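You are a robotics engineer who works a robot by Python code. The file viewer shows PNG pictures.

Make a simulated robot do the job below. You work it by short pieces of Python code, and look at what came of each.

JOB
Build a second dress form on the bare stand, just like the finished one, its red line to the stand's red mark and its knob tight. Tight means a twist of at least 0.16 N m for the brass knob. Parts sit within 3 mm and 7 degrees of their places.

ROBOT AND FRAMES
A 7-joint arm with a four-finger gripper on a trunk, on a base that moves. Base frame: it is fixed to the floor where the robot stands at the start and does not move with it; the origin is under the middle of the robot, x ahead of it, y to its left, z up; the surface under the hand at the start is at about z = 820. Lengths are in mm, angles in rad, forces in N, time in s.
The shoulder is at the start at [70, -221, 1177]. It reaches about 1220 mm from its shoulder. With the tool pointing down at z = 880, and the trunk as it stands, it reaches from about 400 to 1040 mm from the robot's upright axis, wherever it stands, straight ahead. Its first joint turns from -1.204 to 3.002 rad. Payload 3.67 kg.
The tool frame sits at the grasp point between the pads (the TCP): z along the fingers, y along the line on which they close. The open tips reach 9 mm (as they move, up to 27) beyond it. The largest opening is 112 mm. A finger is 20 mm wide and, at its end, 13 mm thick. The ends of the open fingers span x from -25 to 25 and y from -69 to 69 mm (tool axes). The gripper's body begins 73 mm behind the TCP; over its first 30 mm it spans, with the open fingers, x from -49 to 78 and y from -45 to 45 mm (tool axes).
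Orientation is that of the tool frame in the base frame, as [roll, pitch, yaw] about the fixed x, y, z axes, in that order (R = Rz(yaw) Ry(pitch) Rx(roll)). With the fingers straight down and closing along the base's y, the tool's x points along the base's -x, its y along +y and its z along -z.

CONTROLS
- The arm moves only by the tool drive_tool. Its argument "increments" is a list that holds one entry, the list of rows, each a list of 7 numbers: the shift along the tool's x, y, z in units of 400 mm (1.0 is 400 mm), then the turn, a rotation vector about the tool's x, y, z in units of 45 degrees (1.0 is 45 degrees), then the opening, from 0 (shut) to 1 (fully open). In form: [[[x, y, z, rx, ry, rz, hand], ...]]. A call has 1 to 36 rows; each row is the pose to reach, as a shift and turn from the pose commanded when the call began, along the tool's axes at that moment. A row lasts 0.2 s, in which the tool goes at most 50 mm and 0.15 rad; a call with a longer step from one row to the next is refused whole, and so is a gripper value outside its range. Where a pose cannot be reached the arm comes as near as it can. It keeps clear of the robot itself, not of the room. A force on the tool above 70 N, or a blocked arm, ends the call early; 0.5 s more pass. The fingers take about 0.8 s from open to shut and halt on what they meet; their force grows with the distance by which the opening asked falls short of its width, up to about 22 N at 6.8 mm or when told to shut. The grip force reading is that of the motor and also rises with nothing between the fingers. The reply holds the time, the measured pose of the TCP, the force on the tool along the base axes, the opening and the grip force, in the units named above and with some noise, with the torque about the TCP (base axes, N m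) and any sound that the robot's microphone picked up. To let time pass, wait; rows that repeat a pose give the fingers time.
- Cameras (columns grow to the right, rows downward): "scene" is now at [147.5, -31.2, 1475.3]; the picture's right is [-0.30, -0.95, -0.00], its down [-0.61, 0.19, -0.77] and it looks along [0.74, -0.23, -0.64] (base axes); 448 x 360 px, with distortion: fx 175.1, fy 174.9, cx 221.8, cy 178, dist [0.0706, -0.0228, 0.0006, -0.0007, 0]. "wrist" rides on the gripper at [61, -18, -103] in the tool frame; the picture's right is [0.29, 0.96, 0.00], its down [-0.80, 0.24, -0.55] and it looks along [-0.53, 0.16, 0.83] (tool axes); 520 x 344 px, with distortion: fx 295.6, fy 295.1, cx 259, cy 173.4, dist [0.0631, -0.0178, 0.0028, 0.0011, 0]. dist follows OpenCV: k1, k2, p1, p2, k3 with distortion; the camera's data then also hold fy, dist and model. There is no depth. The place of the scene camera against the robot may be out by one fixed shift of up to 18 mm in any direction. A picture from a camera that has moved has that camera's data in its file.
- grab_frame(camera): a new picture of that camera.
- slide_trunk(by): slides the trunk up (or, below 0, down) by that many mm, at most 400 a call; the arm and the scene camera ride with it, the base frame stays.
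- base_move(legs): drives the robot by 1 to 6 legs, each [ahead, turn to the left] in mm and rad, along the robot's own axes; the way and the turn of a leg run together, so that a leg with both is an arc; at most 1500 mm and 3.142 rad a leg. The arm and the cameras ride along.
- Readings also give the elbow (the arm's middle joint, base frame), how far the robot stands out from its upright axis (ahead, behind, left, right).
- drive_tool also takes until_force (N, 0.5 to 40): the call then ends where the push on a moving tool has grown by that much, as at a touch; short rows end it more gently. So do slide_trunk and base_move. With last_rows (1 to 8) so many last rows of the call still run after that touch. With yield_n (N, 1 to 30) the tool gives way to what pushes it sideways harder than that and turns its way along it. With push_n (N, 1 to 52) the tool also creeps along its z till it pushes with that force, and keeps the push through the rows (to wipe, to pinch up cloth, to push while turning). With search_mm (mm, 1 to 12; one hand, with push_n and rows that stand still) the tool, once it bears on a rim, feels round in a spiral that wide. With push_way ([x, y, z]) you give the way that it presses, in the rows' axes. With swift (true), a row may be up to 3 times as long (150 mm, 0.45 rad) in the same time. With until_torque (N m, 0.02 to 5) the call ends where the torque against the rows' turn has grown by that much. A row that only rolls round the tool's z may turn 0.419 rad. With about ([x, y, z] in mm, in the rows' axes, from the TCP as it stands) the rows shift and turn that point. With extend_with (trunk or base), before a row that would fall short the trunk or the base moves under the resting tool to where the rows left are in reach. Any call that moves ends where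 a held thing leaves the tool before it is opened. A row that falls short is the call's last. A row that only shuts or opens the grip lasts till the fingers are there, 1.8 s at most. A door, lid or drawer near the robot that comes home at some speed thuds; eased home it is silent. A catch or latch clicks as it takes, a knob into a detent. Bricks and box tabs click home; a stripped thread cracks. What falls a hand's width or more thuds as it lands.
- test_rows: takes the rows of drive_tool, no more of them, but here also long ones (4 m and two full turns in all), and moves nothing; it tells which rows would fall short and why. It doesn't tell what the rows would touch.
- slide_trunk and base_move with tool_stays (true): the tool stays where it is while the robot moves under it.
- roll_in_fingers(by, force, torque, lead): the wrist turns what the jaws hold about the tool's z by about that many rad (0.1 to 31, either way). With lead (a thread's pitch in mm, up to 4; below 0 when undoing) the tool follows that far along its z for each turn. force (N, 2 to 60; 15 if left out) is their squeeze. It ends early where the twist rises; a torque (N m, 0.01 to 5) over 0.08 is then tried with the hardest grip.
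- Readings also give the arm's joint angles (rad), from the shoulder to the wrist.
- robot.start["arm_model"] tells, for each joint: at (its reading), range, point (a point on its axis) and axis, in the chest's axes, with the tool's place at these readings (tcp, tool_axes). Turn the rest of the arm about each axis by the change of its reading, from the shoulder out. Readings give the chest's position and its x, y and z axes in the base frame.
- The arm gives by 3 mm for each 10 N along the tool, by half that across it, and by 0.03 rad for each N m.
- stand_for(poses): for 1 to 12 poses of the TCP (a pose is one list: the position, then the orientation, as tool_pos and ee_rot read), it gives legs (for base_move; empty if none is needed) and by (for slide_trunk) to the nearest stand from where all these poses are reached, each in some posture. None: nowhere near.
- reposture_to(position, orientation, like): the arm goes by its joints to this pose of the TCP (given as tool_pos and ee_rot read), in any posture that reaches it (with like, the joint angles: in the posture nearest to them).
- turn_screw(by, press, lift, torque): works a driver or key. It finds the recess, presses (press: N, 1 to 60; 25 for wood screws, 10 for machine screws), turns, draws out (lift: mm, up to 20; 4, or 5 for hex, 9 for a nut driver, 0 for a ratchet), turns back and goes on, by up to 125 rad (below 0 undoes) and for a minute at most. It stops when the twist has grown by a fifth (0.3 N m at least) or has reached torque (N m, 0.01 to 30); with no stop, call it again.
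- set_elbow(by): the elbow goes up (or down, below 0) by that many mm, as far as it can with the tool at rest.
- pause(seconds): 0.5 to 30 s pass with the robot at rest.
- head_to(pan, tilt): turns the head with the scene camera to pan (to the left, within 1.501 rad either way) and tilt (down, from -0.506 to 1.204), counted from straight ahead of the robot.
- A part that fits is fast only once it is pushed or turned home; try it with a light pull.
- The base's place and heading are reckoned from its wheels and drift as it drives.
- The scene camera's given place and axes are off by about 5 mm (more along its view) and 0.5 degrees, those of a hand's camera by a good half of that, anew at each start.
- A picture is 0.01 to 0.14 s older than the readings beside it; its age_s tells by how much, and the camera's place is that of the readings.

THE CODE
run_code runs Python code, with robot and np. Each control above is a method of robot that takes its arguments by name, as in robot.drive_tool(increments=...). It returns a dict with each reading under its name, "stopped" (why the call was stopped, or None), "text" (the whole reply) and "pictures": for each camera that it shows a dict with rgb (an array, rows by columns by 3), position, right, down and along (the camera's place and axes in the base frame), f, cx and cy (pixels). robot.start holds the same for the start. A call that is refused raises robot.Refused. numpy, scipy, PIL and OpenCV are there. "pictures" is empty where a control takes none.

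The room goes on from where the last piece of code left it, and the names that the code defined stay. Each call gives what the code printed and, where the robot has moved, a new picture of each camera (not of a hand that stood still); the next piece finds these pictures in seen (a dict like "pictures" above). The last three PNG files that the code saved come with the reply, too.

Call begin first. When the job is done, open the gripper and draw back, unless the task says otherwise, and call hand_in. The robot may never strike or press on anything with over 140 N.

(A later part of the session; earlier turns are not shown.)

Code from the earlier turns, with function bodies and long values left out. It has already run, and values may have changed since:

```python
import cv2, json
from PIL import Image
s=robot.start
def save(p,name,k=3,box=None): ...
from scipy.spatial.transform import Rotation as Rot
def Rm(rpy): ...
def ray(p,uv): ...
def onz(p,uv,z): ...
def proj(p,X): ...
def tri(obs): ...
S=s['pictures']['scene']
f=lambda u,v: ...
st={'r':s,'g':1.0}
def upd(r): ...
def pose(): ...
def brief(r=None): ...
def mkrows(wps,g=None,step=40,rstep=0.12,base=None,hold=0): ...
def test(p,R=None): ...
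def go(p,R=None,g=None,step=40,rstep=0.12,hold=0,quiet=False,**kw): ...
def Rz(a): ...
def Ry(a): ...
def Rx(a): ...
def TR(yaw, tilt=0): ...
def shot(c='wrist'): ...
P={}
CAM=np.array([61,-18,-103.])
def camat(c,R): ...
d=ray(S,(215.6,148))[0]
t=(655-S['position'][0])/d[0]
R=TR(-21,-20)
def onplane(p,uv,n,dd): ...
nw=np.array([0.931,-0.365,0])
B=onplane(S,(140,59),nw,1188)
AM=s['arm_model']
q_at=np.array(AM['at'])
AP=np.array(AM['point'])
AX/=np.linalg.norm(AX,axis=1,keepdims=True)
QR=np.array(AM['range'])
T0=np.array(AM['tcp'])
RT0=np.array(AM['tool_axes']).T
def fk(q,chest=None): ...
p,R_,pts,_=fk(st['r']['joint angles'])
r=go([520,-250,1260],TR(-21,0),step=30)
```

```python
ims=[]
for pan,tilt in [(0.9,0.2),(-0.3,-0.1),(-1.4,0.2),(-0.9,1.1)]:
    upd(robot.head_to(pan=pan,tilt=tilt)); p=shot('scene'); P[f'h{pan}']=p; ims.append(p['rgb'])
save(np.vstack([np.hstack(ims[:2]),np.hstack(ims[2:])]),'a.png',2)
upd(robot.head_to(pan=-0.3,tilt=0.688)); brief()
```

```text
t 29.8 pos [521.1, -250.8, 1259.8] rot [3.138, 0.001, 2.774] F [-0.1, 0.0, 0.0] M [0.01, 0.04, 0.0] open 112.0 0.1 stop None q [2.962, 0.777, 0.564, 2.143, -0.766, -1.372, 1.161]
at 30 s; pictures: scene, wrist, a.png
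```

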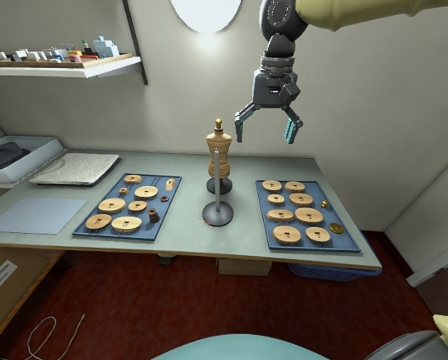

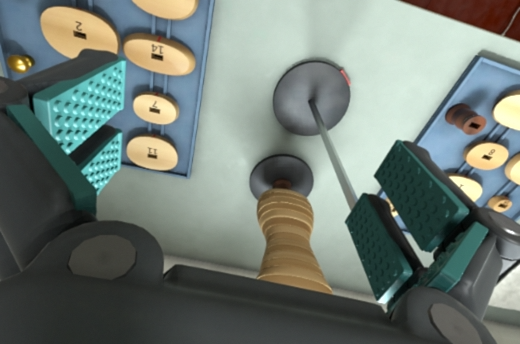

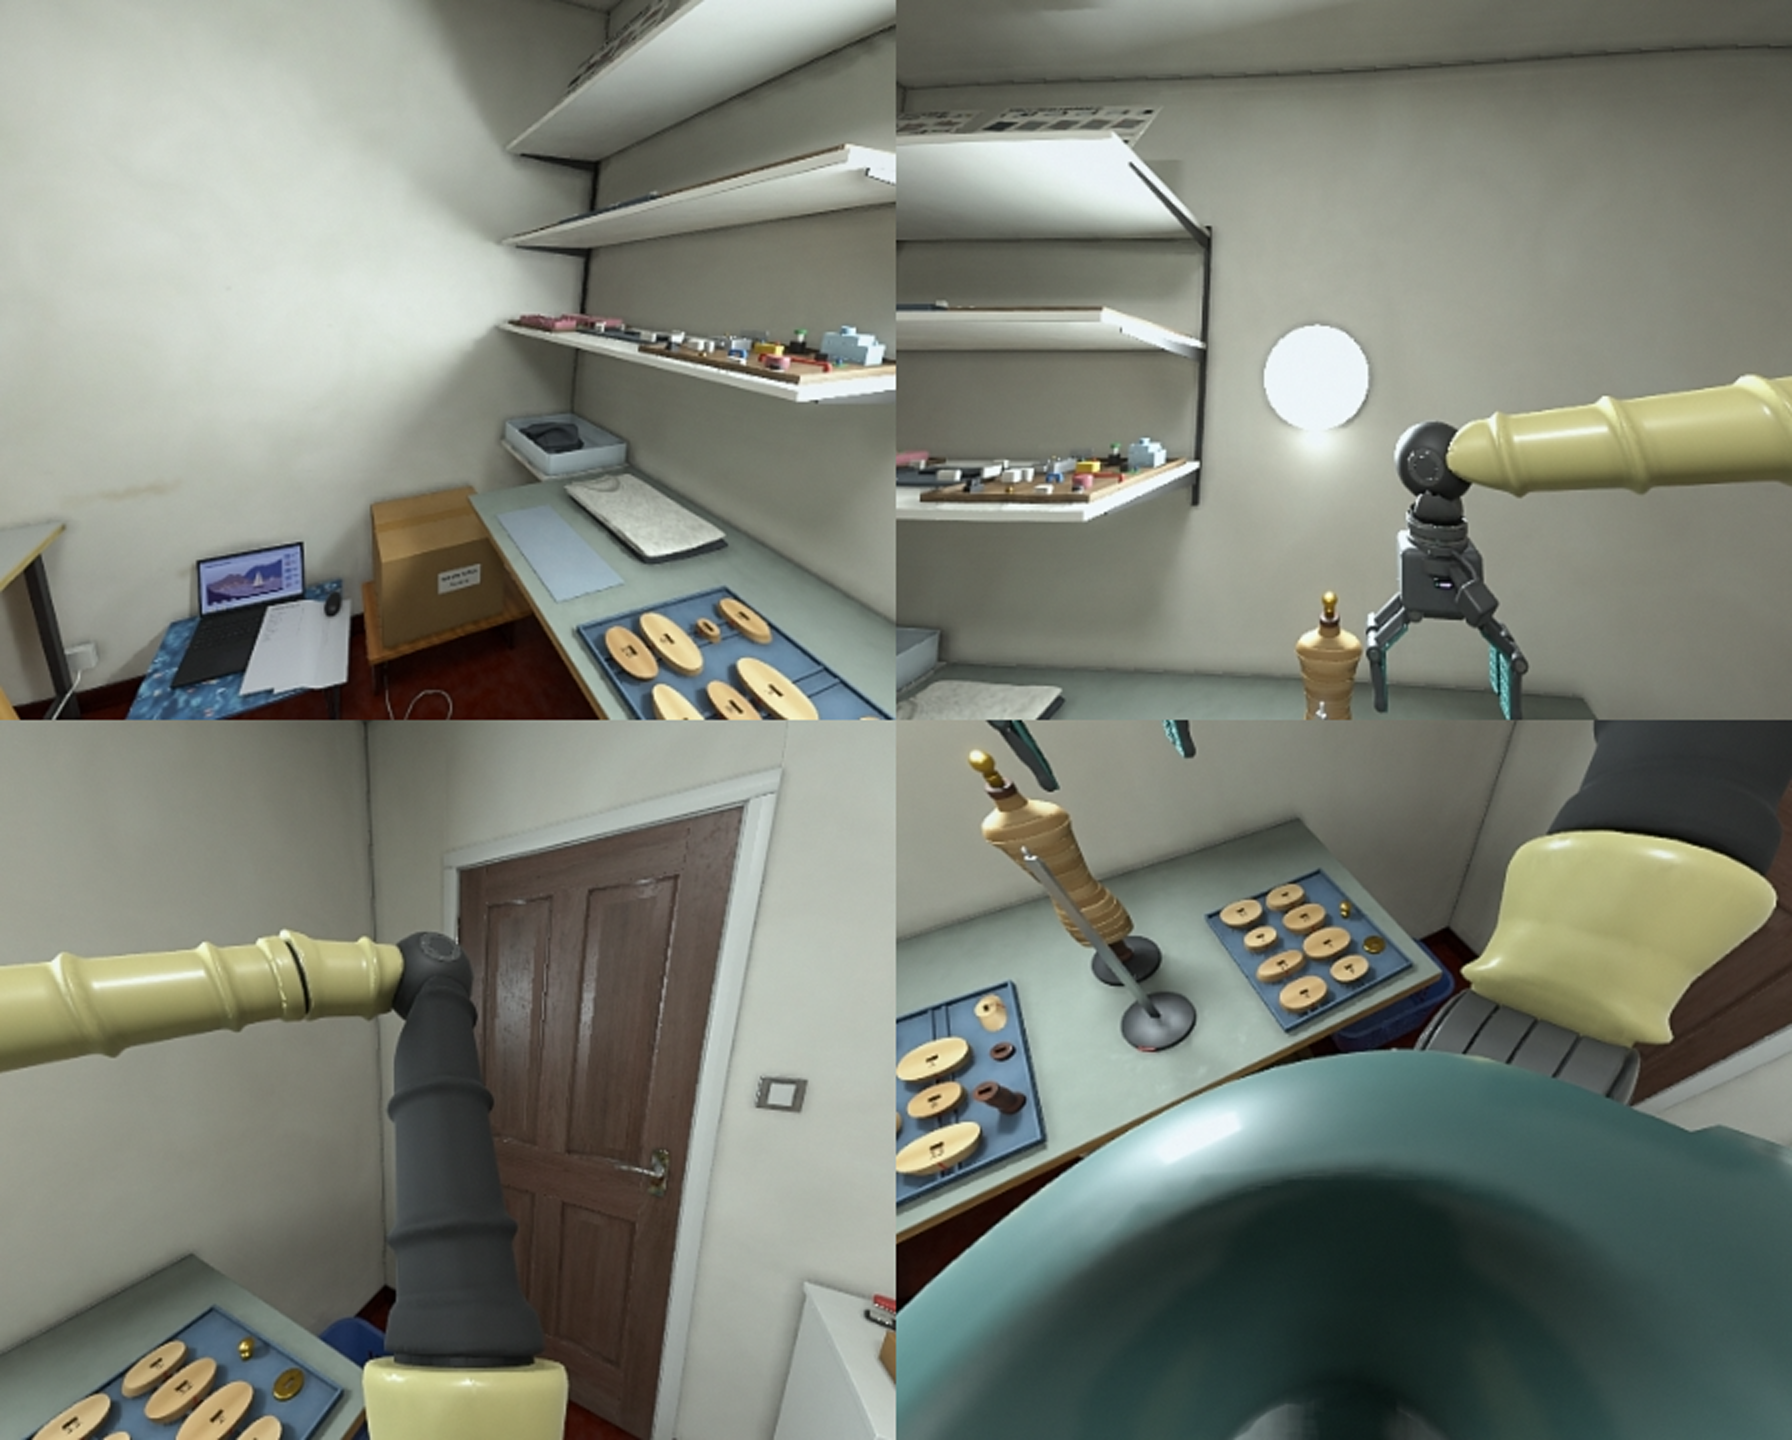

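```python
r=upd(robot.slide_trunk(by=100)); brief()
print(test([430,-160,1390],TR(-111,0)))
r=go([430,-160,1390],TR(-111,0),step=30)
upd(robot.head_to(pan=-0.4,tilt=0.35)); upd(robot.pause(seconds=1.5))
p=shot('scene');P['g1']=p; brief()
def draw(p,segs,k=4,box=None,name='a.png',pts=[]):
    im=p['rgb']; box=box or (0,0,im.shape[1],im.shape[0])
    im=cv2.resize(im[box[1]:box[3],box[0]:box[2]],None,fx=k,fy=k,interpolation=cv2.INTER_CUBIC)
    c=lambda X:((proj(p,np.array(X))-np.array(box[:2])+0.5)*k-0.5)
    for sg in segs:
        cv2.polylines(im,[np.round(c(sg)*16).astype(np.int32)],False,(255,0,0),1,cv2.LINE_AA,4)
    for X in pts:
        cv2.circle(im,tuple(np.round(c(X)*16).astype(int).tolist()),40,(0,255,0),1,cv2.LINE_AA,4)
    if name: Image.fromarray(im).save(name)
    return im
tp,tR=pose()
T=lambda L:np.array(L,float)@tR.T+tp
draw(p,[T([[-49,y,-73],[78,y,-73],[78,y,-103],[-49,y,-103],[-49,y,-73]]) for y in (-45,45)],k=6,box=(130,60,310,290),pts=[tp,T(CAM)])
```

```text
t 31.6 pos [521.7, -250.5, 1359.4] rot [3.138, 0.001, 2.774] F [0.5, -0.2, -1.1] M [0.0, 0.02, 0.01] open 112.0 0.3 stop None q [2.96, 0.78, 0.569, 2.142, -0.766, -1.375, 1.162]
every row is in reach
t 35.5 pos [429.8, -161.2, 1390.0] rot [3.133, 0.004, 1.21] F [1.1, -0.6, -0.1] M [0.01, -0.01, -0.02] open 112.0 0.0 stop None q [2.964, 0.756, 0.82, 2.26, -0.649, -1.403, 2.967]
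t 38.2 pos [429.7, -161.0, 1390.1] rot [3.133, 0.004, 1.21] F [0.1, -0.4, 0.6] M [0.01, 0.0, -0.02] open 112.0 0.0 stop None q [2.964, 0.754, 0.82, 2.26, -0.648, -1.403, 2.967]
at 38 s; pictures: scene, wrist, a.png
```

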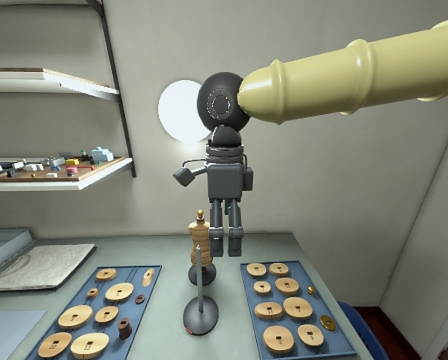

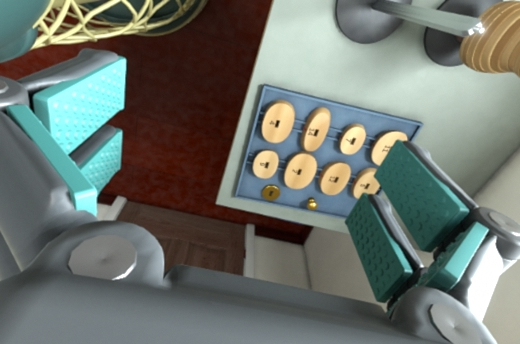

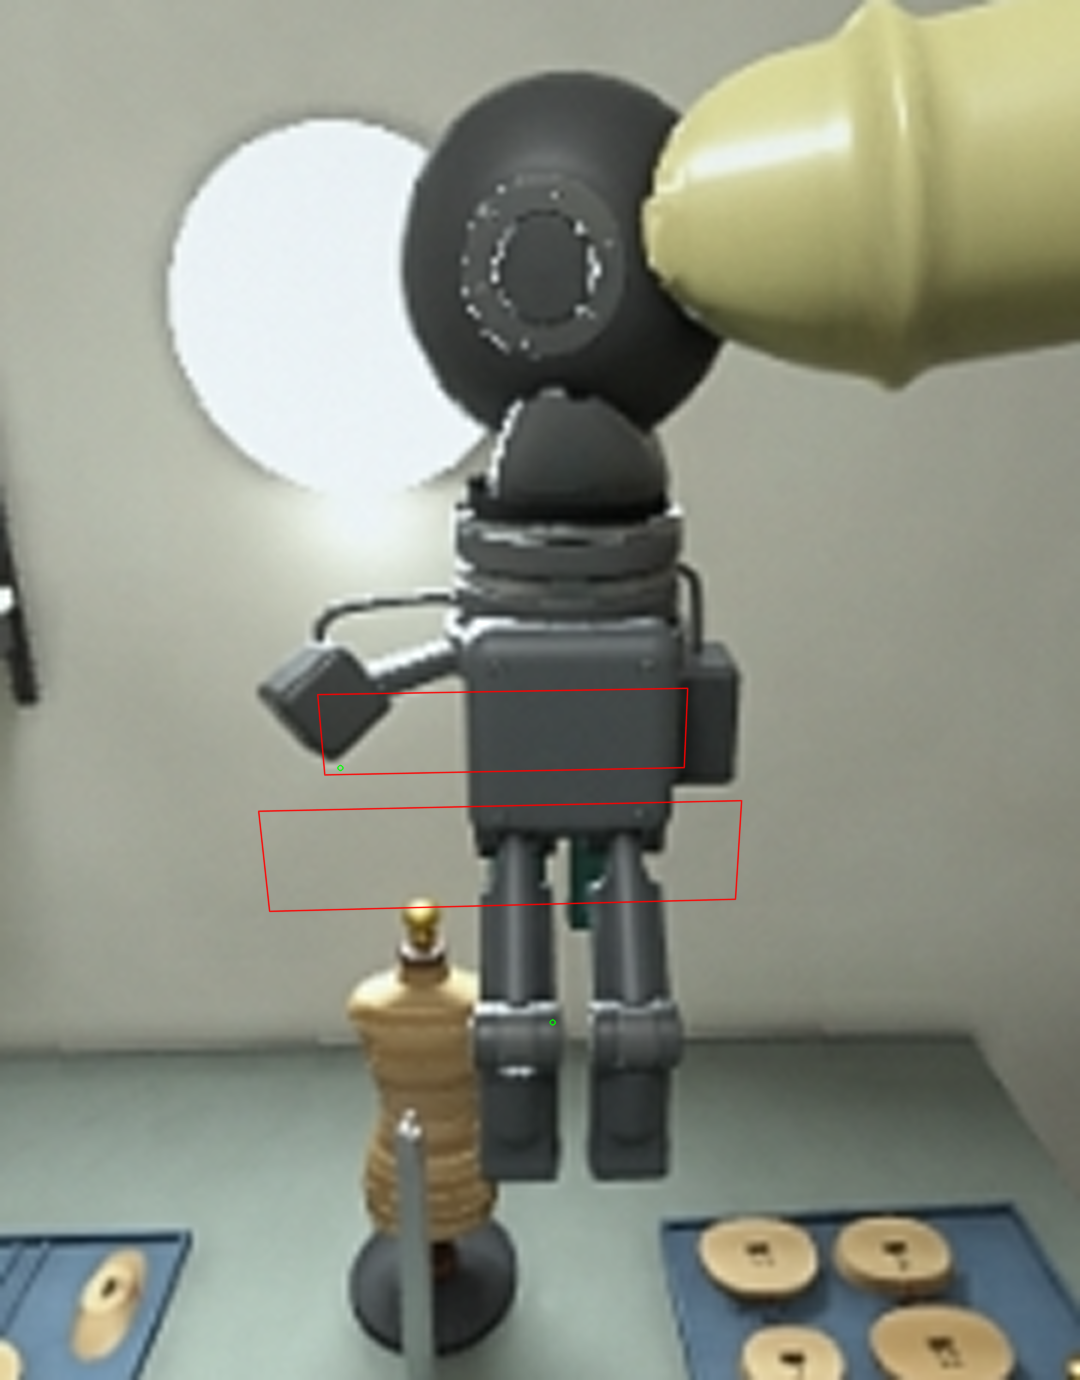

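```python
from scipy.optimize import least_squares
def TU(yaw,tilt): # camera on top; fingers point toward heading yaw, tilt from straight down
    return Rz(yaw)@Ry(-tilt)@np.diag([1.,-1,-1])
print(TU(0,45))
def chest(z=None):
    cp=np.array(st['r']['chest position'],float); 
    if z is not None: cp[2]=z
    return cp,np.array(st['r']['chest axes']).T
def ik(p,R,q0,ch=None,w=0.01,lim=True):
    ch=ch or chest()
    def f(q):
        a,b,_,_=fk(q,ch)
        return np.r_[(a-p)/100,Rot.from_matrix(b@R.T).as_rotvec()*2,w*(q-q0)]
    r=least_squares(f,np.clip(q0,QR[:,0]+1e-3,QR[:,1]-1e-3),bounds=(QR[:,0],QR[:,1]),max_nfev=60)
    return r.x,np.linalg.norm(r.fun[:6])
for name,p,R in [('stand top',[655,-168,1230],TU(31,45)),('stand low',[655,-168,910],TU(31,45)),('R near',[420,-520,860],TU(69,45)),('R far',[760,-520,860],TU(69,45)),('L near',[680,200,860],TU(69,45)),('L far',[1040,230,860],TU(69,45))]:
    print(name)
    for q0 in ([2.5,0.2,0,1.9,0,-1,2.5],[2.3,0.9,0.6,1.9,0.5,-1,1.8],[1.5,1.2,1.2,1.9,1.5,-0.5,0.5],[0.5,0.5,2.0,1.5,0,0.5,0]):
        q,e=ik(np.array(p,float),R,np.array(q0,float)); print('  ',q,round(e,3),fk(q)[2][3].round())
```

```text
[[ 0.71  0.    0.71]
 [ 0.   -1.    0.  ]
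 [ 0.71  0.   -0.71]]
stand top
   [ 2.87  0.41  0.16  2.33 -0.01  0.08  2.51] 0.0 [ 232. -425. 1730.]
   [2.86 0.47 0.2  2.33 0.6  0.1  1.88] 0.0 [ 234. -450. 1717.]
   [2.13 1.11 1.2  2.33 1.3  0.91 0.82] 0.0 [ 297. -674. 1404.]
   [1.06 0.95 2.45 2.33 1.17 1.46 0.62] 0.0 [ 362. -633. 1144.]
stand low
   [ 2.14  0.5   0.24  2.25 -0.25  0.63  2.42] 0.0 [ 478. -463. 1496.]
   [1.97 0.82 0.55 2.25 0.13 0.61 1.77] 0.0 [ 421. -590. 1391.]
   [1.34 1.09 1.33 2.25 0.51 0.77 1.06] 0.0 [ 331. -668. 1207.]
   [0.51 0.98 2.3  2.25 0.64 1.02 0.57] 0.0 [ 244. -640. 1018.]
R near
   [ 2.97  1.21 -0.81  2.02  0.02 -0.56  0.81] 0.0 [ 122. -718. 1430.]
   [ 2.77  1.12 -0.7   2.03  0.28 -0.58  0.58] 0.0 [ 170. -702. 1456.]
   [ 0.73  1.8   1.66  2.02 -0.58 -0.65  1.33] 0.0 [  16. -737. 1342.]
   [ 1.19  1.81  1.3   2.03  2.39  0.72 -1.67] 0.0 [ -18. -736. 1302.]
R far
   [ 1.91  1.03  0.42  1.39  0.01 -0.78  1.17] 0.0 [ 347. -659. 1340.]
   [ 1.92  1.01  0.39  1.39  0.05 -0.78  1.14] 0.0 [ 353. -655. 1346.]
   [ 1.94  0.99  0.35  1.39  0.09 -0.78  1.11] 0.001 [ 358. -651. 1351.]
   [ 0.52  1.09  2.57  1.39  1.91  1.2  -1.29] 0.0 [ 225. -674. 1067.]
L near
   [ 1.87  0.06  0.63  1.82 -0.35  0.26  2.33] 0.0 [ 576. -232. 1401.]
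   [1.76 0.18 0.78 1.82 0.2  0.25 1.64] 0.0 [ 581. -290. 1351.]
   [1.44 0.39 1.2  1.82 0.87 0.48 0.63] 0.0 [ 558. -387. 1199.]
   [ 0.76  0.36  2.02  1.82  0.86  1.03 -0.01] 0.0 [ 424. -375.  926.]
L far
   [ 1.44 -0.24  0.48  0.33  0.28 -0.74  1.83] 0.0 [ 562.  -82. 1180.]
   [ 1.44 -0.24  0.46  0.33  0.31 -0.74  1.83] 0.001 [ 562.  -81. 1181.]
   [ 1.28 -0.15  1.67  0.33  2.02  0.82 -1.05] 0.001 [ 557. -107. 1133.]
   [ 1.15 -0.23  2.57  0.33  1.1   0.97 -1.05] 0.001 [ 541.  -86. 1102.]
at 38 s; pictures: none, as the robot has not moved
```

```python
k3=lambda u,v:((u+.5)/3-.5,(v+.5)/3-.5)
k2=lambda u,v:((u+.5)/2-.5,(v+.5)/2-.5)
for n,a,b in [('2',(738,190),(607,535)),('14',(981,260),(865,589)),('12',(692,413),(565,758)),('7',(927,455),(819,785)),('4',(1044,36),(914,378)),('plate',(543,17),(401,374))]:
    print(n,tri([(P['r1'],k3(*a)),(P['r2'],k3(*b))]))
for n,a,b in [('13',(761,191),(706,184)),('10',(1004,283),(819,225)),('8',(701,400),(669,283)),('1',(650,578),(638,370)),('spacer',(500,201),(601,194)),('collar',(461,469),(550,317))]:
    print(n,tri([(P['l1'],k3(*a)),(P['m1'],k2(*b))]))
parts={}
for n,pn,uv in [(6,'r2',(646,333)),(4,'r2',(914,378)),(2,'r2',(607,535)),(14,'r2',(865,589)),(12,'r1',(692,413)),(7,'r1',(927,455)),(5,'r1',(655,585)),(11,'r1',(876,640)),(13,'l1',(761,191)),(10,'l1',(1004,283)),(8,'l1',(701,400)),(3,'l1',(942,459)),(1,'l1',(650,578)),(16,'l1',(877,639)),(9,'l1',(819,805))]:
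    parts[n]=onz(P[pn],k3(*uv),852)
parts[15]=onz(P['m1'],k2(525,426),845)
parts['spacer']=onz(P['l1'],k3(500,201),880);parts['collar']=onz(P['l1'],k3(461,469),835);parts['plate']=onz(P['r2'],k3(401,374),830);parts['knob']=onz(P['r1'],k3(492,295),855)
for n,v in parts.items(): print(n,v.round())
c=onz(P['m1'],k2(265,163),840); m=onz(P['m1'],k2(341,114),830); print(c,m,np.degrees(np.arctan2(*(m-c)[1::-1])))
```

```text
2 (array([ 518.9 , -533.86,  840.22]), [array([-0.6, -0.3]), array([0.7, 0.3])])
14 (array([ 558.92, -421.37,  838.06]), [array([-0.6, -0.2]), array([0.6, 0.2])])
12 (array([ 617.29, -565.55,  842.42]), [array([-0.5, -0.2]), array([0.5, 0.2])])
7 (array([ 649.73, -452.02,  841.07]), [array([-0.6, -0.3]), array([0.7, 0.3])])
4 (array([ 465.5 , -390.63,  836.54]), [array([-0.8, -0.2]), array([0.7, 0.2])])
plate (array([ 441.42, -610.86,  826.06]), [array([-0.7, -0.5]), array([0.8, 0.4])])
13 (array([704.32, 217.96, 837.67]), [array([-0. ,  0.1]), array([ 0. , -0.1])])
10 (array([753.06, 327.8 , 835.73]), [array([ 0.1, -0.3]), array([-0.1,  0.2])])
8 (array([792.94, 181.49, 837.57]), [array([ 0. , -0.1]), array([0. , 0.1])])
1 (array([876.07, 147.49, 839.61]), [array([-0. , -0.1]), array([0. , 0.1])])
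spacer (array([703.65, 111.66, 872.09]), [array([-0. , -0.1]), array([0. , 0.1])])
collar (array([815.53,  65.79, 828.06]), [array([-0.,  0.]), array([ 0., -0.])])
6 [ 434. -506.  852.]
4 [ 464. -396.  852.]
2 [ 516. -534.  852.]
14 [ 555. -425.  852.]
12 [ 616. -565.  852.]
7 [ 648. -454.  852.]
5 [ 699. -592.  852.]
11 [ 741. -484.  852.]
13 [706. 217. 852.]
10 [753. 322. 852.]
8 [792. 181. 852.]
3 [830. 291. 852.]
1 [872. 148. 852.]
16 [917. 254. 852.]
9 [1003.  219.  852.]
15 [919.  30. 845.]
spacer [705. 113. 880.]
collar [814.  68. 835.]
plate [ 441. -611.  830.]
knob [ 556. -646.  855.]
[ 653.99 -168.49  840.  ] [ 618.47 -101.43  830.  ] 117.90528838629018
at 38 s; pictures: none, as the robot has not moved
```

```python
U=np.array([np.cos(np.radians(-21)),np.sin(np.radians(-21)),0]);V=np.array([-U[1],U[0],0]);Z=np.array([0,0,1.])
ROD=np.array([654.,-168.5]);FIN=np.array([835.,-230.])
def seg(a,b,r,n=12): return [(a+(b-a)*t,r) for t in np.linspace(0,1,n)]
def armballs(q,ch=None):
    p,R,pts,_=fk(q,ch)
    return seg(pts[1],pts[3],75)+seg(pts[3],pts[5],58,20)+seg(pts[5],p-R[:,2]*140,50,4)
def clear(q,ch=None):
    B=armballs(q,ch);X=np.array([b[0] for b in B]);r=np.array([b[1] for b in B])
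    def cyl(c,rad,top):
        dh=np.maximum(np.linalg.norm(X[:,:2]-c,axis=1)-rad,0);dz=np.maximum(X[:,2]-top,0);return (np.hypot(dh,dz)-r).min()
    sh=(np.linalg.norm(np.c_[np.maximum(755-X@U,0),np.maximum(485-X@V,0),np.maximum(1320-X[:,2],0)],axis=1)-r).min()
    return np.array([cyl(ROD,10,1180),cyl(FIN,62,1210),sh,(X[:,2]-r).min()-860]).round()
def evalstand(x,y,h,z):
    ch=(np.array([x,y,z]),Rz(h)); print('stand',x,y,h,z)
    L=[('top',[654,-168,1230],TU(28,45)),('low',[654,-168,900],TU(28,45)),('vert',[654,-168,1230],TU(28,0))]+[(n,[*parts[n][:2],850],TU(69,45)) for n in (6,5,13,1,16,9)]+[('9up',[*parts[9][:2],1000],TU(69,45))]
    for n,p,R in L:
        q,e=ik(np.array(p,float),R,np.array([2.3,0.3,0.2,1.7,0,-0.3,2.0]),ch); print('  ',n,q,round(e,3),fk(q,ch)[2][3].round(),clear(q,ch))
evalstand(0,0,0,1230);evalstand(70,190,0,1230);evalstand(60,240,-10,1230)
```

```text
stand 0 0 0 1230
   top [2.97 0.36 0.15 2.31 0.3  0.01 2.3 ] 0.0 [ 190. -397. 1706.] [123. 189. 455. 295.]
   low [ 2.18  0.6   0.32  2.29 -0.03  0.62  2.2 ] 0.0 [ 445. -507. 1452.] [ 39. 157. 548.  89.]
   vert [ 2.85 -0.11  0.02  1.94  0.13 -0.92  2.62] 0.0 [ 251. -161. 1715.] [140. 156. 358. 295.]
   6 [ 2.96  1.14 -0.76  2.07  0.06 -0.56  0.83] 0.0 [ 130. -704. 1416.] [440. 459. 833.  39.]
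   5 [ 2.13  1.15  0.24  1.43 -0.07 -0.87  1.16] 0.0 [ 278. -691. 1317.] [456. 374. 833.  39.]
   13 [ 1.88  0.09  0.71  1.78 -0.06  0.18  2.04] 0.0 [ 574. -245. 1362.] [ 14. 136. 327.  39.]
   1 [ 1.78  0.17  0.73  1.41  0.01 -0.18  1.85] 0.0 [ 581. -285. 1312.] [-41.  42. 304.  39.]
   16 [ 1.73 -0.05  0.7   1.13  0.1  -0.28  1.9 ] 0.0 [ 586. -172. 1286.] [  8.  99. 238.  39.]
   9 [ 1.64 -0.1   0.64  0.79  0.17 -0.52  1.83] 0.0 [ 586. -149. 1236.] [ -8.  79. 245.  39.]
   9up [ 1.86 -0.07  0.62  0.93  0.18 -0.56  1.95] 0.0 [ 573. -161. 1351.] [ 76.  87. 123. 189.]
stand 70 190 0 1230
   top [ 0.8   1.78  2.57  2.29 -1.16 -0.75  3.  ] 0.537 [  97. -544. 1315.] [128. 186. 497. 295.]
   low [ 2.54  1.03 -0.12  2.33 -0.24  0.35  1.97] 0.0 [ 319. -480. 1426.] [ 39. 157. 548.  89.]
   vert [ 2.94  0.03 -0.27  2.07  0.04 -0.87  2.35] 0.0 [ 280.  -54. 1732.] [140. 156. 358. 295.]
   6 [ 2.92  1.1  -1.    1.74  0.24 -0.95  0.53] 0.0 [ 205. -508. 1431.] [423. 459. 699.  39.]
   5 [ 2.06  1.24  0.2   1.08 -0.04 -1.21  0.99] 0.0 [ 314. -520. 1282.] [361. 374. 697.  39.]
   13 [ 1.92  0.46  0.61  2.09 -0.24  0.22  1.93] 0.0 [ 595. -245. 1366.] [  9. 123. 323.  39.]
   1 [ 1.85  0.53  0.69  1.71 -0.1  -0.16  1.72] 0.0 [ 590. -275. 1328.] [-32.  41. 301.  39.]
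   16 [ 1.81  0.33  0.72  1.55 -0.04 -0.16  1.79] 0.0 [ 632. -176. 1321.] [ 31.  75. 226.  39.]
   9 [ 1.76  0.3   0.71  1.29  0.06 -0.36  1.69] 0.0 [ 641. -160. 1297.] [ 27.  54. 229.  39.]
   9up [ 2.    0.29  0.65  1.38  0.09 -0.44  1.8 ] 0.0 [ 611. -160. 1412.] [120.  94. 120. 189.]
stand 60 240 -10 1230
   top [ 2.97  0.99  0.22  2.17 -0.96 -0.51  3.  ] 0.119 [ 100. -430. 1510.] [120. 179. 452. 295.]
   low [ 2.32  0.94  0.17  2.19 -0.19  0.22  1.93] 0.0 [ 267. -444. 1415.] [ 39. 157. 548.  89.]
   vert [ 2.84  0.03 -0.13  1.93  0.01 -0.91  2.34] 0.0 [ 271.  -45. 1716.] [140. 156. 358. 295.]
   6 [ 2.68  1.2  -0.49  1.58 -0.05 -1.02  0.81] 0.0 [ 109. -491. 1372.] [440. 459. 737.  39.]
   5 [ 1.7   0.94  0.41  0.76  0.12 -1.39  0.94] 0.0 [ 335. -450. 1240.] [333. 374. 707.  39.]
   13 [ 1.88  0.38  0.69  1.99 -0.22  0.08  1.85] 0.0 [ 530. -242. 1353.] [ 30. 161. 335.  39.]
   1 [ 1.8   0.38  0.74  1.57 -0.05 -0.29  1.64] 0.0 [ 539. -240. 1317.] [-36.  67. 301.  39.]
   16 [ 1.77  0.18  0.76  1.42 -0.   -0.29  1.72] 0.0 [ 582. -145. 1307.] [ 35. 113. 230.  39.]
   9 [ 1.71  0.11  0.72  1.12  0.1  -0.5   1.64] 0.0 [ 595. -114. 1277.] [ 33.  95. 227.  39.]
   9up [ 1.93  0.13  0.69  1.22  0.12 -0.57  1.75] 0.0 [ 570. -118. 1389.] [114. 112. 120. 189.]
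at 38 s; pictures: none, as the robot has not moved
```

```python
def swivel(q,ch=None):
    p,R,pts,_=fk(q,ch);a=pts[5]-pts[1];a/=np.linalg.norm(a);e=pts[3]-pts[1];up=Z-a*(a@Z);up/=np.linalg.norm(up);rt=np.cross(a,up)
    return np.degrees(np.arctan2(e@rt,e@up))
def iks(p,R,sw,q0,ch=None):
    ch=ch or chest()
    def f(q):
        a,b,_,_=fk(q,ch)
        return np.r_[(a-p)/100,Rot.from_matrix(b@R.T).as_rotvec()*2,(swivel(q,ch)-sw)/300]
    r=least_squares(f,np.clip(q0,QR[:,0]+1e-3,QR[:,1]-1e-3),bounds=(QR[:,0],QR[:,1]),max_nfev=60)
    return r.x,np.linalg.norm(r.fun[:6])
def evalstand(x,y,h,z):
    ch=(np.array([x,y,z]),Rz(h)); print('stand',x,y,h,z)
    L=[('top',[654,-168,1230],TU(28,45)),('low',[654,-168,900],TU(28,45))]+[(n,[*parts[n][:2],850],TU(69,45)) for n in (6,5,1,9)]
    for n,p,R in L:
      for sw in (10,35):
        q,e=iks(np.array(p,float),R,sw,np.array([2.3,0.3,0.2,1.7,0,-0.3,2.0]),ch); print('  ',n,round(swivel(q,ch)),q,round(e,3),fk(q,ch)[2][3].round(),clear(q,ch))
for c in [(0,0,0,1300),(50,140,0,1340),(70,220,-10,1340)]: evalstand(*c)
print(swivel(st['r']['joint angles']),swivel(s['joint angles']))
```

```text
stand 0 0 0 1300
   top 19 [ 2.85  0.31  0.11  2.35 -0.42  0.19  3.  ] 0.004 [ 249. -373. 1765.] [123. 189. 455. 365.]
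   top 35 [2.8  0.55 0.26 2.35 0.78 0.24 1.69] 0.0 [ 255. -485. 1710.] [123. 189. 455. 365.]
   low 10 [ 2.11  0.19  0.06  2.23 -0.42  0.81  2.87] 0.0 [ 527. -317. 1532.] [ 39. 157. 525.  89.]
   low 35 [ 2.04  0.56  0.32  2.23 -0.17  0.69  2.3 ] 0.0 [ 485. -488. 1469.] [ 39. 157. 548.  89.]
   6 10 [ 2.36  0.95 -0.52  1.99  0.78 -0.68  0.16] 0.0 [ 295. -655. 1481.] [440. 459. 829.  39.]
   6 35 [ 2.78  1.25 -0.64  1.99  0.04 -0.52  0.78] 0.0 [ 147. -722. 1423.] [440. 459. 829.  39.]
   5 10 [ 1.97  0.8  -0.13  1.35  0.68 -0.97  0.64] 0.0 [ 414. -598. 1406.] [420. 374. 794.  39.]
   5 35 [ 1.94  1.06  0.25  1.35  0.15 -0.85  0.96] 0.0 [ 325. -671. 1362.] [456. 374. 828.  39.]
   1 10 [ 1.84 -0.18  0.22  1.33  1.48 -0.48  0.77] 0.0 [ 571. -122. 1402.] [ 49.  96. 262.  39.]
   1 35 [ 1.74  0.06  0.57  1.33  0.84 -0.23  1.09] 0.0 [ 588. -233. 1359.] [-11.  55. 292.  39.]
   9 10 [ 1.57 -0.27  0.17  0.66  0.87 -0.62  1.51] 0.0 [ 570.  -77. 1266.] [ 59. 120. 224.  39.]
   9 35 [ 1.52 -0.14  0.57  0.66  0.27 -0.54  1.74] 0.0 [ 580. -127. 1246.] [ 13.  92. 239.  39.]
stand 50 140 0 1340
   top 29 [ 2.95  0.56 -0.18  2.41 -0.78  0.16  3.  ] 0.012 [ 240. -362. 1762.] [123. 189. 454. 405.]
   top 35 [ 2.97  0.66 -0.15  2.41 -0.13  0.1   2.31] 0.0 [ 226. -403. 1736.] [123. 189. 455. 405.]
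   low 10 [ 2.08  0.49 -0.1   2.22 -0.72  0.81  2.8 ] 0.0 [ 537. -331. 1529.] [ 39. 157. 527.  89.]
   low 35 [ 2.07  0.87  0.13  2.22 -0.48  0.58  2.27] 0.0 [ 436. -475. 1470.] [ 39. 157. 548.  89.]
   6 10 [ 2.42  1.14 -0.64  1.71  0.48 -0.85  0.31] 0.0 [ 271. -564. 1467.] [440. 459. 728.  39.]
   6 30 [ 2.97  1.33 -0.92  1.71  0.01 -0.78  0.67] 0.001 [ 158. -593. 1430.] [440. 459. 728.  39.]
   5 10 [ 1.78  0.97 -0.01  1.04  0.53 -1.16  0.67] 0.0 [ 414. -511. 1364.] [346. 374. 700.  39.]
   5 35 [ 1.68  1.18  0.46  1.04  0.05 -1.1   0.91] 0.0 [ 337. -555. 1331.] [391. 374. 725.  39.]
   1 10 [ 1.84  0.    0.16  1.52  1.59 -0.56  0.46] 0.0 [ 631.  -75. 1444.] [ 89. 102. 226.  39.]
   1 35 [ 1.75  0.27  0.51  1.52  1.13 -0.25  0.62] 0.0 [ 623. -204. 1397.] [ 23.  53. 276.  39.]
   9 10 [ 1.68 -0.1   0.17  1.04  1.16 -0.58  1.04] 0.0 [ 637.  -23. 1363.] [136. 136. 167.  39.]
   9 35 [ 1.61  0.09  0.56  1.04  0.51 -0.41  1.36] 0.0 [ 640. -110. 1330.] [ 70.  84. 207.  39.]
stand 70 220 -10 1340
   top 10 [ 2.8   0.28 -0.23  2.3   1.6  -0.47  0.63] 0.0 [ 271. -192. 1798.] [123. 189. 455. 405.]
   top 35 [ 2.86  0.66 -0.05  2.3   1.16 -0.07  0.92] 0.0 [ 191. -349. 1726.] [123. 189. 455. 405.]
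   low 10 [ 2.07  0.44 -0.06  2.12 -0.91  0.71  2.9 ] 0.0 [ 483. -307. 1533.] [ 39. 157. 533.  89.]
   low 35 [ 2.04  0.81  0.19  2.12 -0.65  0.43  2.38] 0.0 [ 371. -435. 1473.] [ 39. 157. 548.  89.]
   6 10 [ 2.13  1.04 -0.33  1.52  0.42 -0.98  0.39] 0.0 [ 251. -498. 1444.] [440. 459. 725.  39.]
   6 35 [ 2.31  1.32 -0.17  1.52 -0.11 -0.93  0.77] 0.0 [ 126. -527. 1397.] [440. 459. 727.  39.]
   5 10 [ 1.53  0.81  0.2   0.68  0.48 -1.37  0.76] 0.0 [ 391. -439. 1288.] [303. 354. 677.  39.]
   5 35 [ 1.43  0.94  0.68  0.68  0.03 -1.33  0.91] 0.0 [ 344. -465. 1268.] [341. 374. 702.  39.]
   1 10 [ 1.83 -0.07  0.18  1.48  1.43 -0.59  0.54] 0.0 [ 610.  -55. 1438.] [ 93. 109. 225.  39.]
   1 35 [ 1.73  0.19  0.52  1.48  0.85 -0.32  0.83] 0.0 [ 591. -179. 1392.] [ 22.  73. 275.  39.]
   9 10 [ 1.67 -0.19  0.18  1.    1.08 -0.64  1.06] 0.0 [ 621.    5. 1355.] [148. 153. 163.  39.]
   9 35 [ 1.6  -0.    0.56  1.    0.45 -0.49  1.35] 0.0 [ 617.  -79. 1323.] [ 81. 108. 202.  39.]
53.12556129460496 15.557513205922204
at 38 s; pictures: none, as the robot has not moved
```

```python
r=go([430,-200,1390],TR(-80,0),step=30)
print(r['elbow'],r['stands out'])
r=upd(robot.base_move(legs=[[0,1.285],[177,0],[0,-1.425]])); print(r['text'])
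upd(robot.head_to(pan=-0.3,tilt=0.75))
```

```text
t 40.2 pos [430.8, -199.3, 1388.4] rot [-3.136, -0.01, 1.741] F [-0.1, -0.5, -0.3] M [-0.01, -0.03, 0.01] open 112.0 0.0 stop None q [2.728, 0.962, 1.094, 2.264, -0.77, -1.602, 2.559]
[216.2, -628.4, 1571.0] [511.0, 280.0, 300.0, 718.0]
t: 48.5
tool_pos: [450.0, -86.5, 1389.4]
ee_rot: [-3.139, -0.007, 1.606]
wrist_force: [-0.1, -0.3, -0.2]
moment: [-0.01, 0.01, 0.01]
opening: 112.0
finger_force: 0.1
joint angles: [2.731, 0.96, 1.091, 2.264, -0.771, -1.6, 2.557]
elbow: [177.3, -482.8, 1571.9]
trunk travel left (down, up): [-725.0, 115.0]
robot x, y, heading: [52.3, 170.2, -0.132]
stands out: [512.0, 280.0, 300.0, 718.0]
chest position: [50.0, 168.7, 1277.1]
chest axes: [[0.9909, -0.1348, -0.0003], [0.1348, 0.9909, 0.0002], [0.0003, -0.0003, 1.0]]
head pan, tilt: [-0.401, 0.353]
stops so far: 1
at 50 s; pictures: scene, wrist
```

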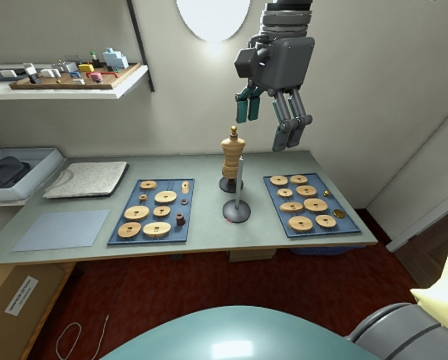

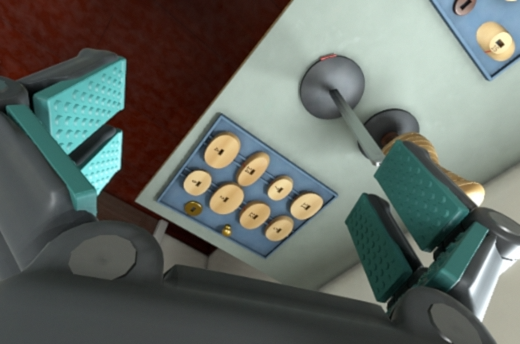

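```python
def q(): return np.array(st['r']['joint angles'])
def info(): print('swivel',round(swivel(q())),'clear',clear(q()),'elbow',st['r']['elbow'],'chest z',st['r']['chest position'][2])
r=go([500,-380,1280],TR(-10,0),step=30); info()
print(test([650,-450,1200],TR(45,55)))
r=go([650,-450,1200],TR(45,55),step=30); info()
upd(robot.pause(seconds=1)); P['f1']=shot(); save(P['f1']['rgb'][::-1,::-1].copy(),'a.png',3)
```

```text
t 52.6 pos [498.9, -382.0, 1279.3] rot [3.136, 0.001, 2.962] F [-0.6, -0.7, -0.2] M [0.02, 0.0, -0.01] open 112.0 0.0 stop None q [2.552, 1.45, 1.018, 2.087, -1.258, -1.878, 0.702]
swivel 99 clear [299. 321. 623. 342.] elbow [87.8, -574.9, 1344.6] chest z 1277.1
every row is in reach
t 56.4 pos [648.3, -447.0, 1203.6] rot [-3.135, 0.953, -2.348] F [0.6, 0.5, 0.2] M [-0.01, 0.01, 0.02] open 112.0 0.1 stop None q [2.447, 1.602, 0.829, 1.829, -0.904, -0.993, -0.848]
swivel 96 clear [323. 295. 725. 330.] elbow [45.0, -579.5, 1272.3] chest z 1276.8
at 57 s; pictures: scene, wrist, a.png
```

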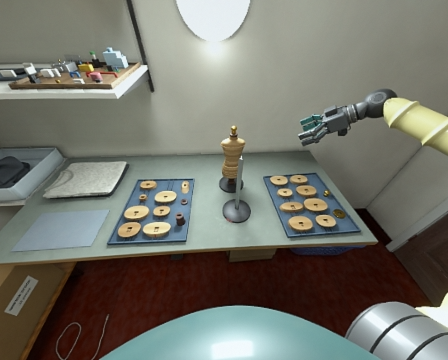

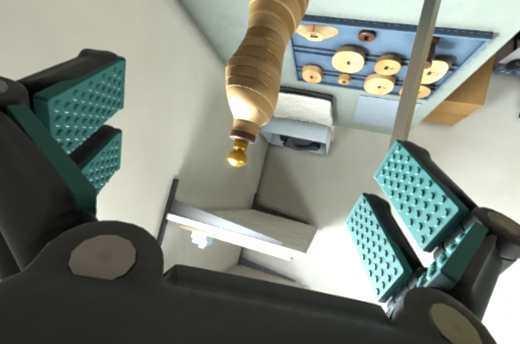

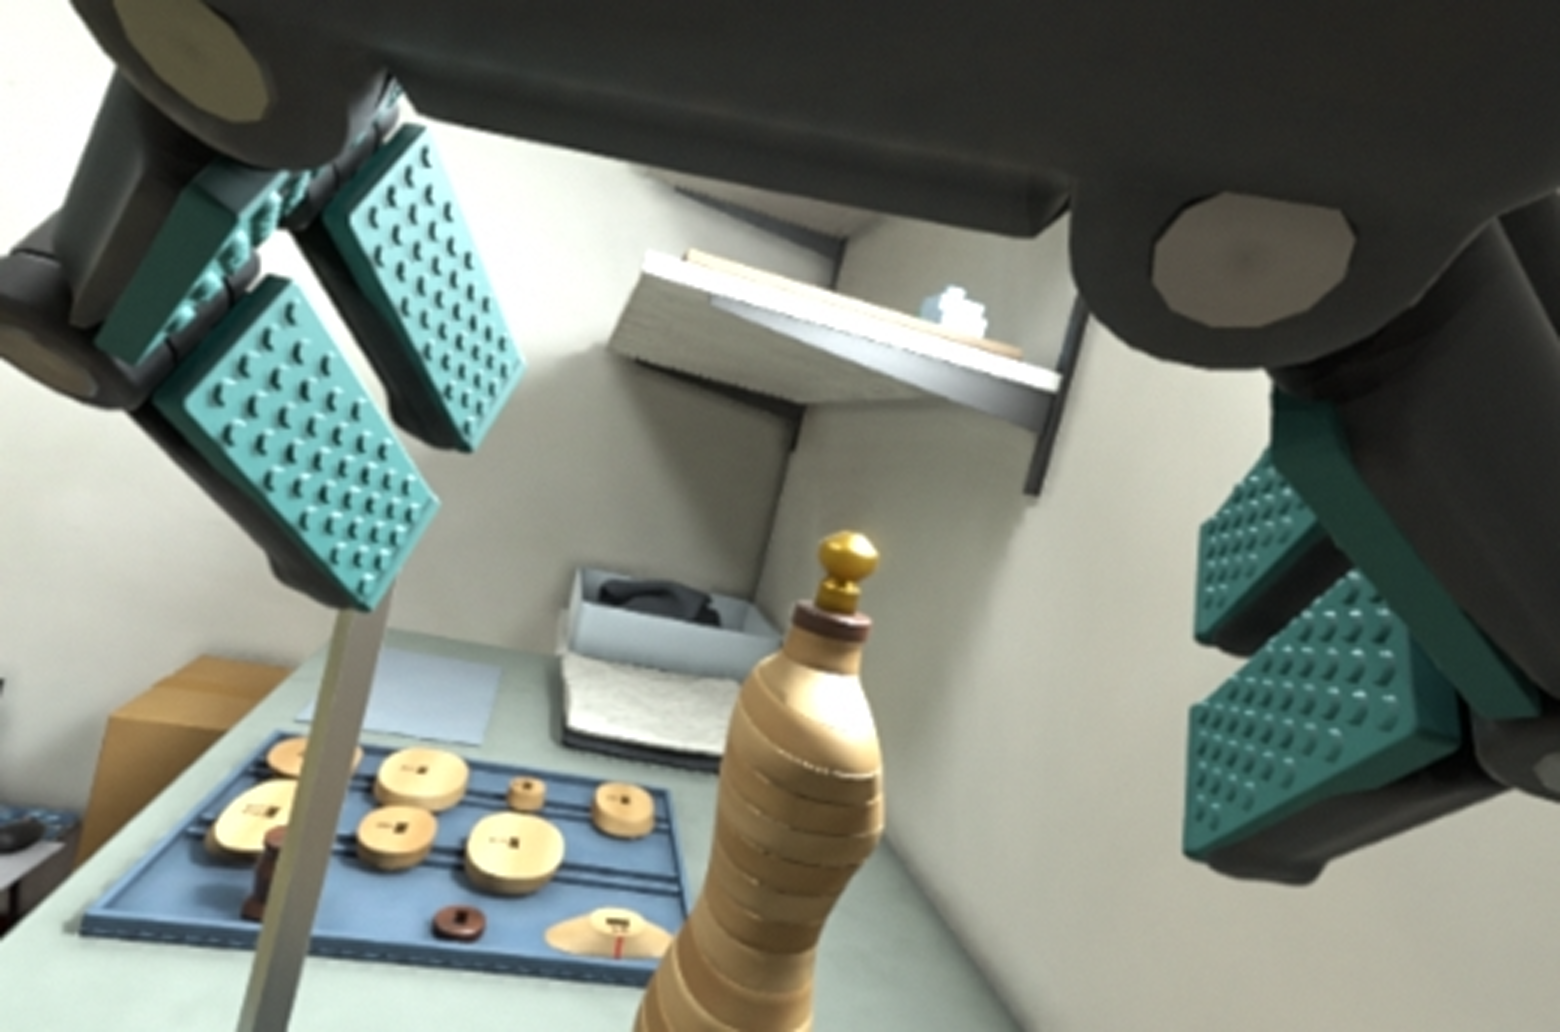

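```python
r=upd(robot.set_elbow(by=250)); brief(); info()
r=go([700,-390,1050],TR(42,55),step=30); info()
upd(robot.pause(seconds=1)); P['f2']=shot(); save(P['f2']['rgb'][::-1,::-1].copy(),'a.png',3)
r=go([720,-370,905],TR(42,55),step=25); info()
upd(robot.pause(seconds=1)); P['f3']=shot(); save(P['f3']['rgb'][::-1,::-1].copy(),'b.png',3)
```

```text
t 62.2 pos [647.1, -447.2, 1202.0] rot [-3.135, 0.953, -2.348] F [-0.4, 0.3, 0.5] M [0.02, 0.01, 0.0] open 112.0 0.1 stop None q [2.41, 1.611, 0.819, 1.827, -0.895, -0.962, -0.89]
swivel 95 clear [325. 297. 727. 352.] elbow [38.9, -581.4, 1287.4] chest z 1302.2
t 64.6 pos [701.5, -391.6, 1048.0] rot [3.131, 0.961, -2.413] F [0.4, -0.7, 0.0] M [0.01, -0.02, 0.04] open 112.0 0.1 stop None q [2.162, 1.422, 0.661, 1.822, -0.649, -0.532, -1.154]
swivel 74 clear [241. 210. 676. 219.] elbow [118.3, -579.2, 1332.5] chest z 1301.9
t 67.4 pos [721.4, -368.7, 905.0] rot [-3.134, 0.961, -2.405] F [-0.1, 0.2, 0.9] M [0.01, 0.02, -0.03] open 112.0 0.0 stop None q [1.7, 1.293, 0.862, 1.717, -0.255, -0.361, -1.623]
swivel 64 clear [218. 182. 701.  77.] elbow [193.8, -571.8, 1297.5] chest z 1302.0
at 68 s; pictures: scene, wrist, a.png, b.png
```

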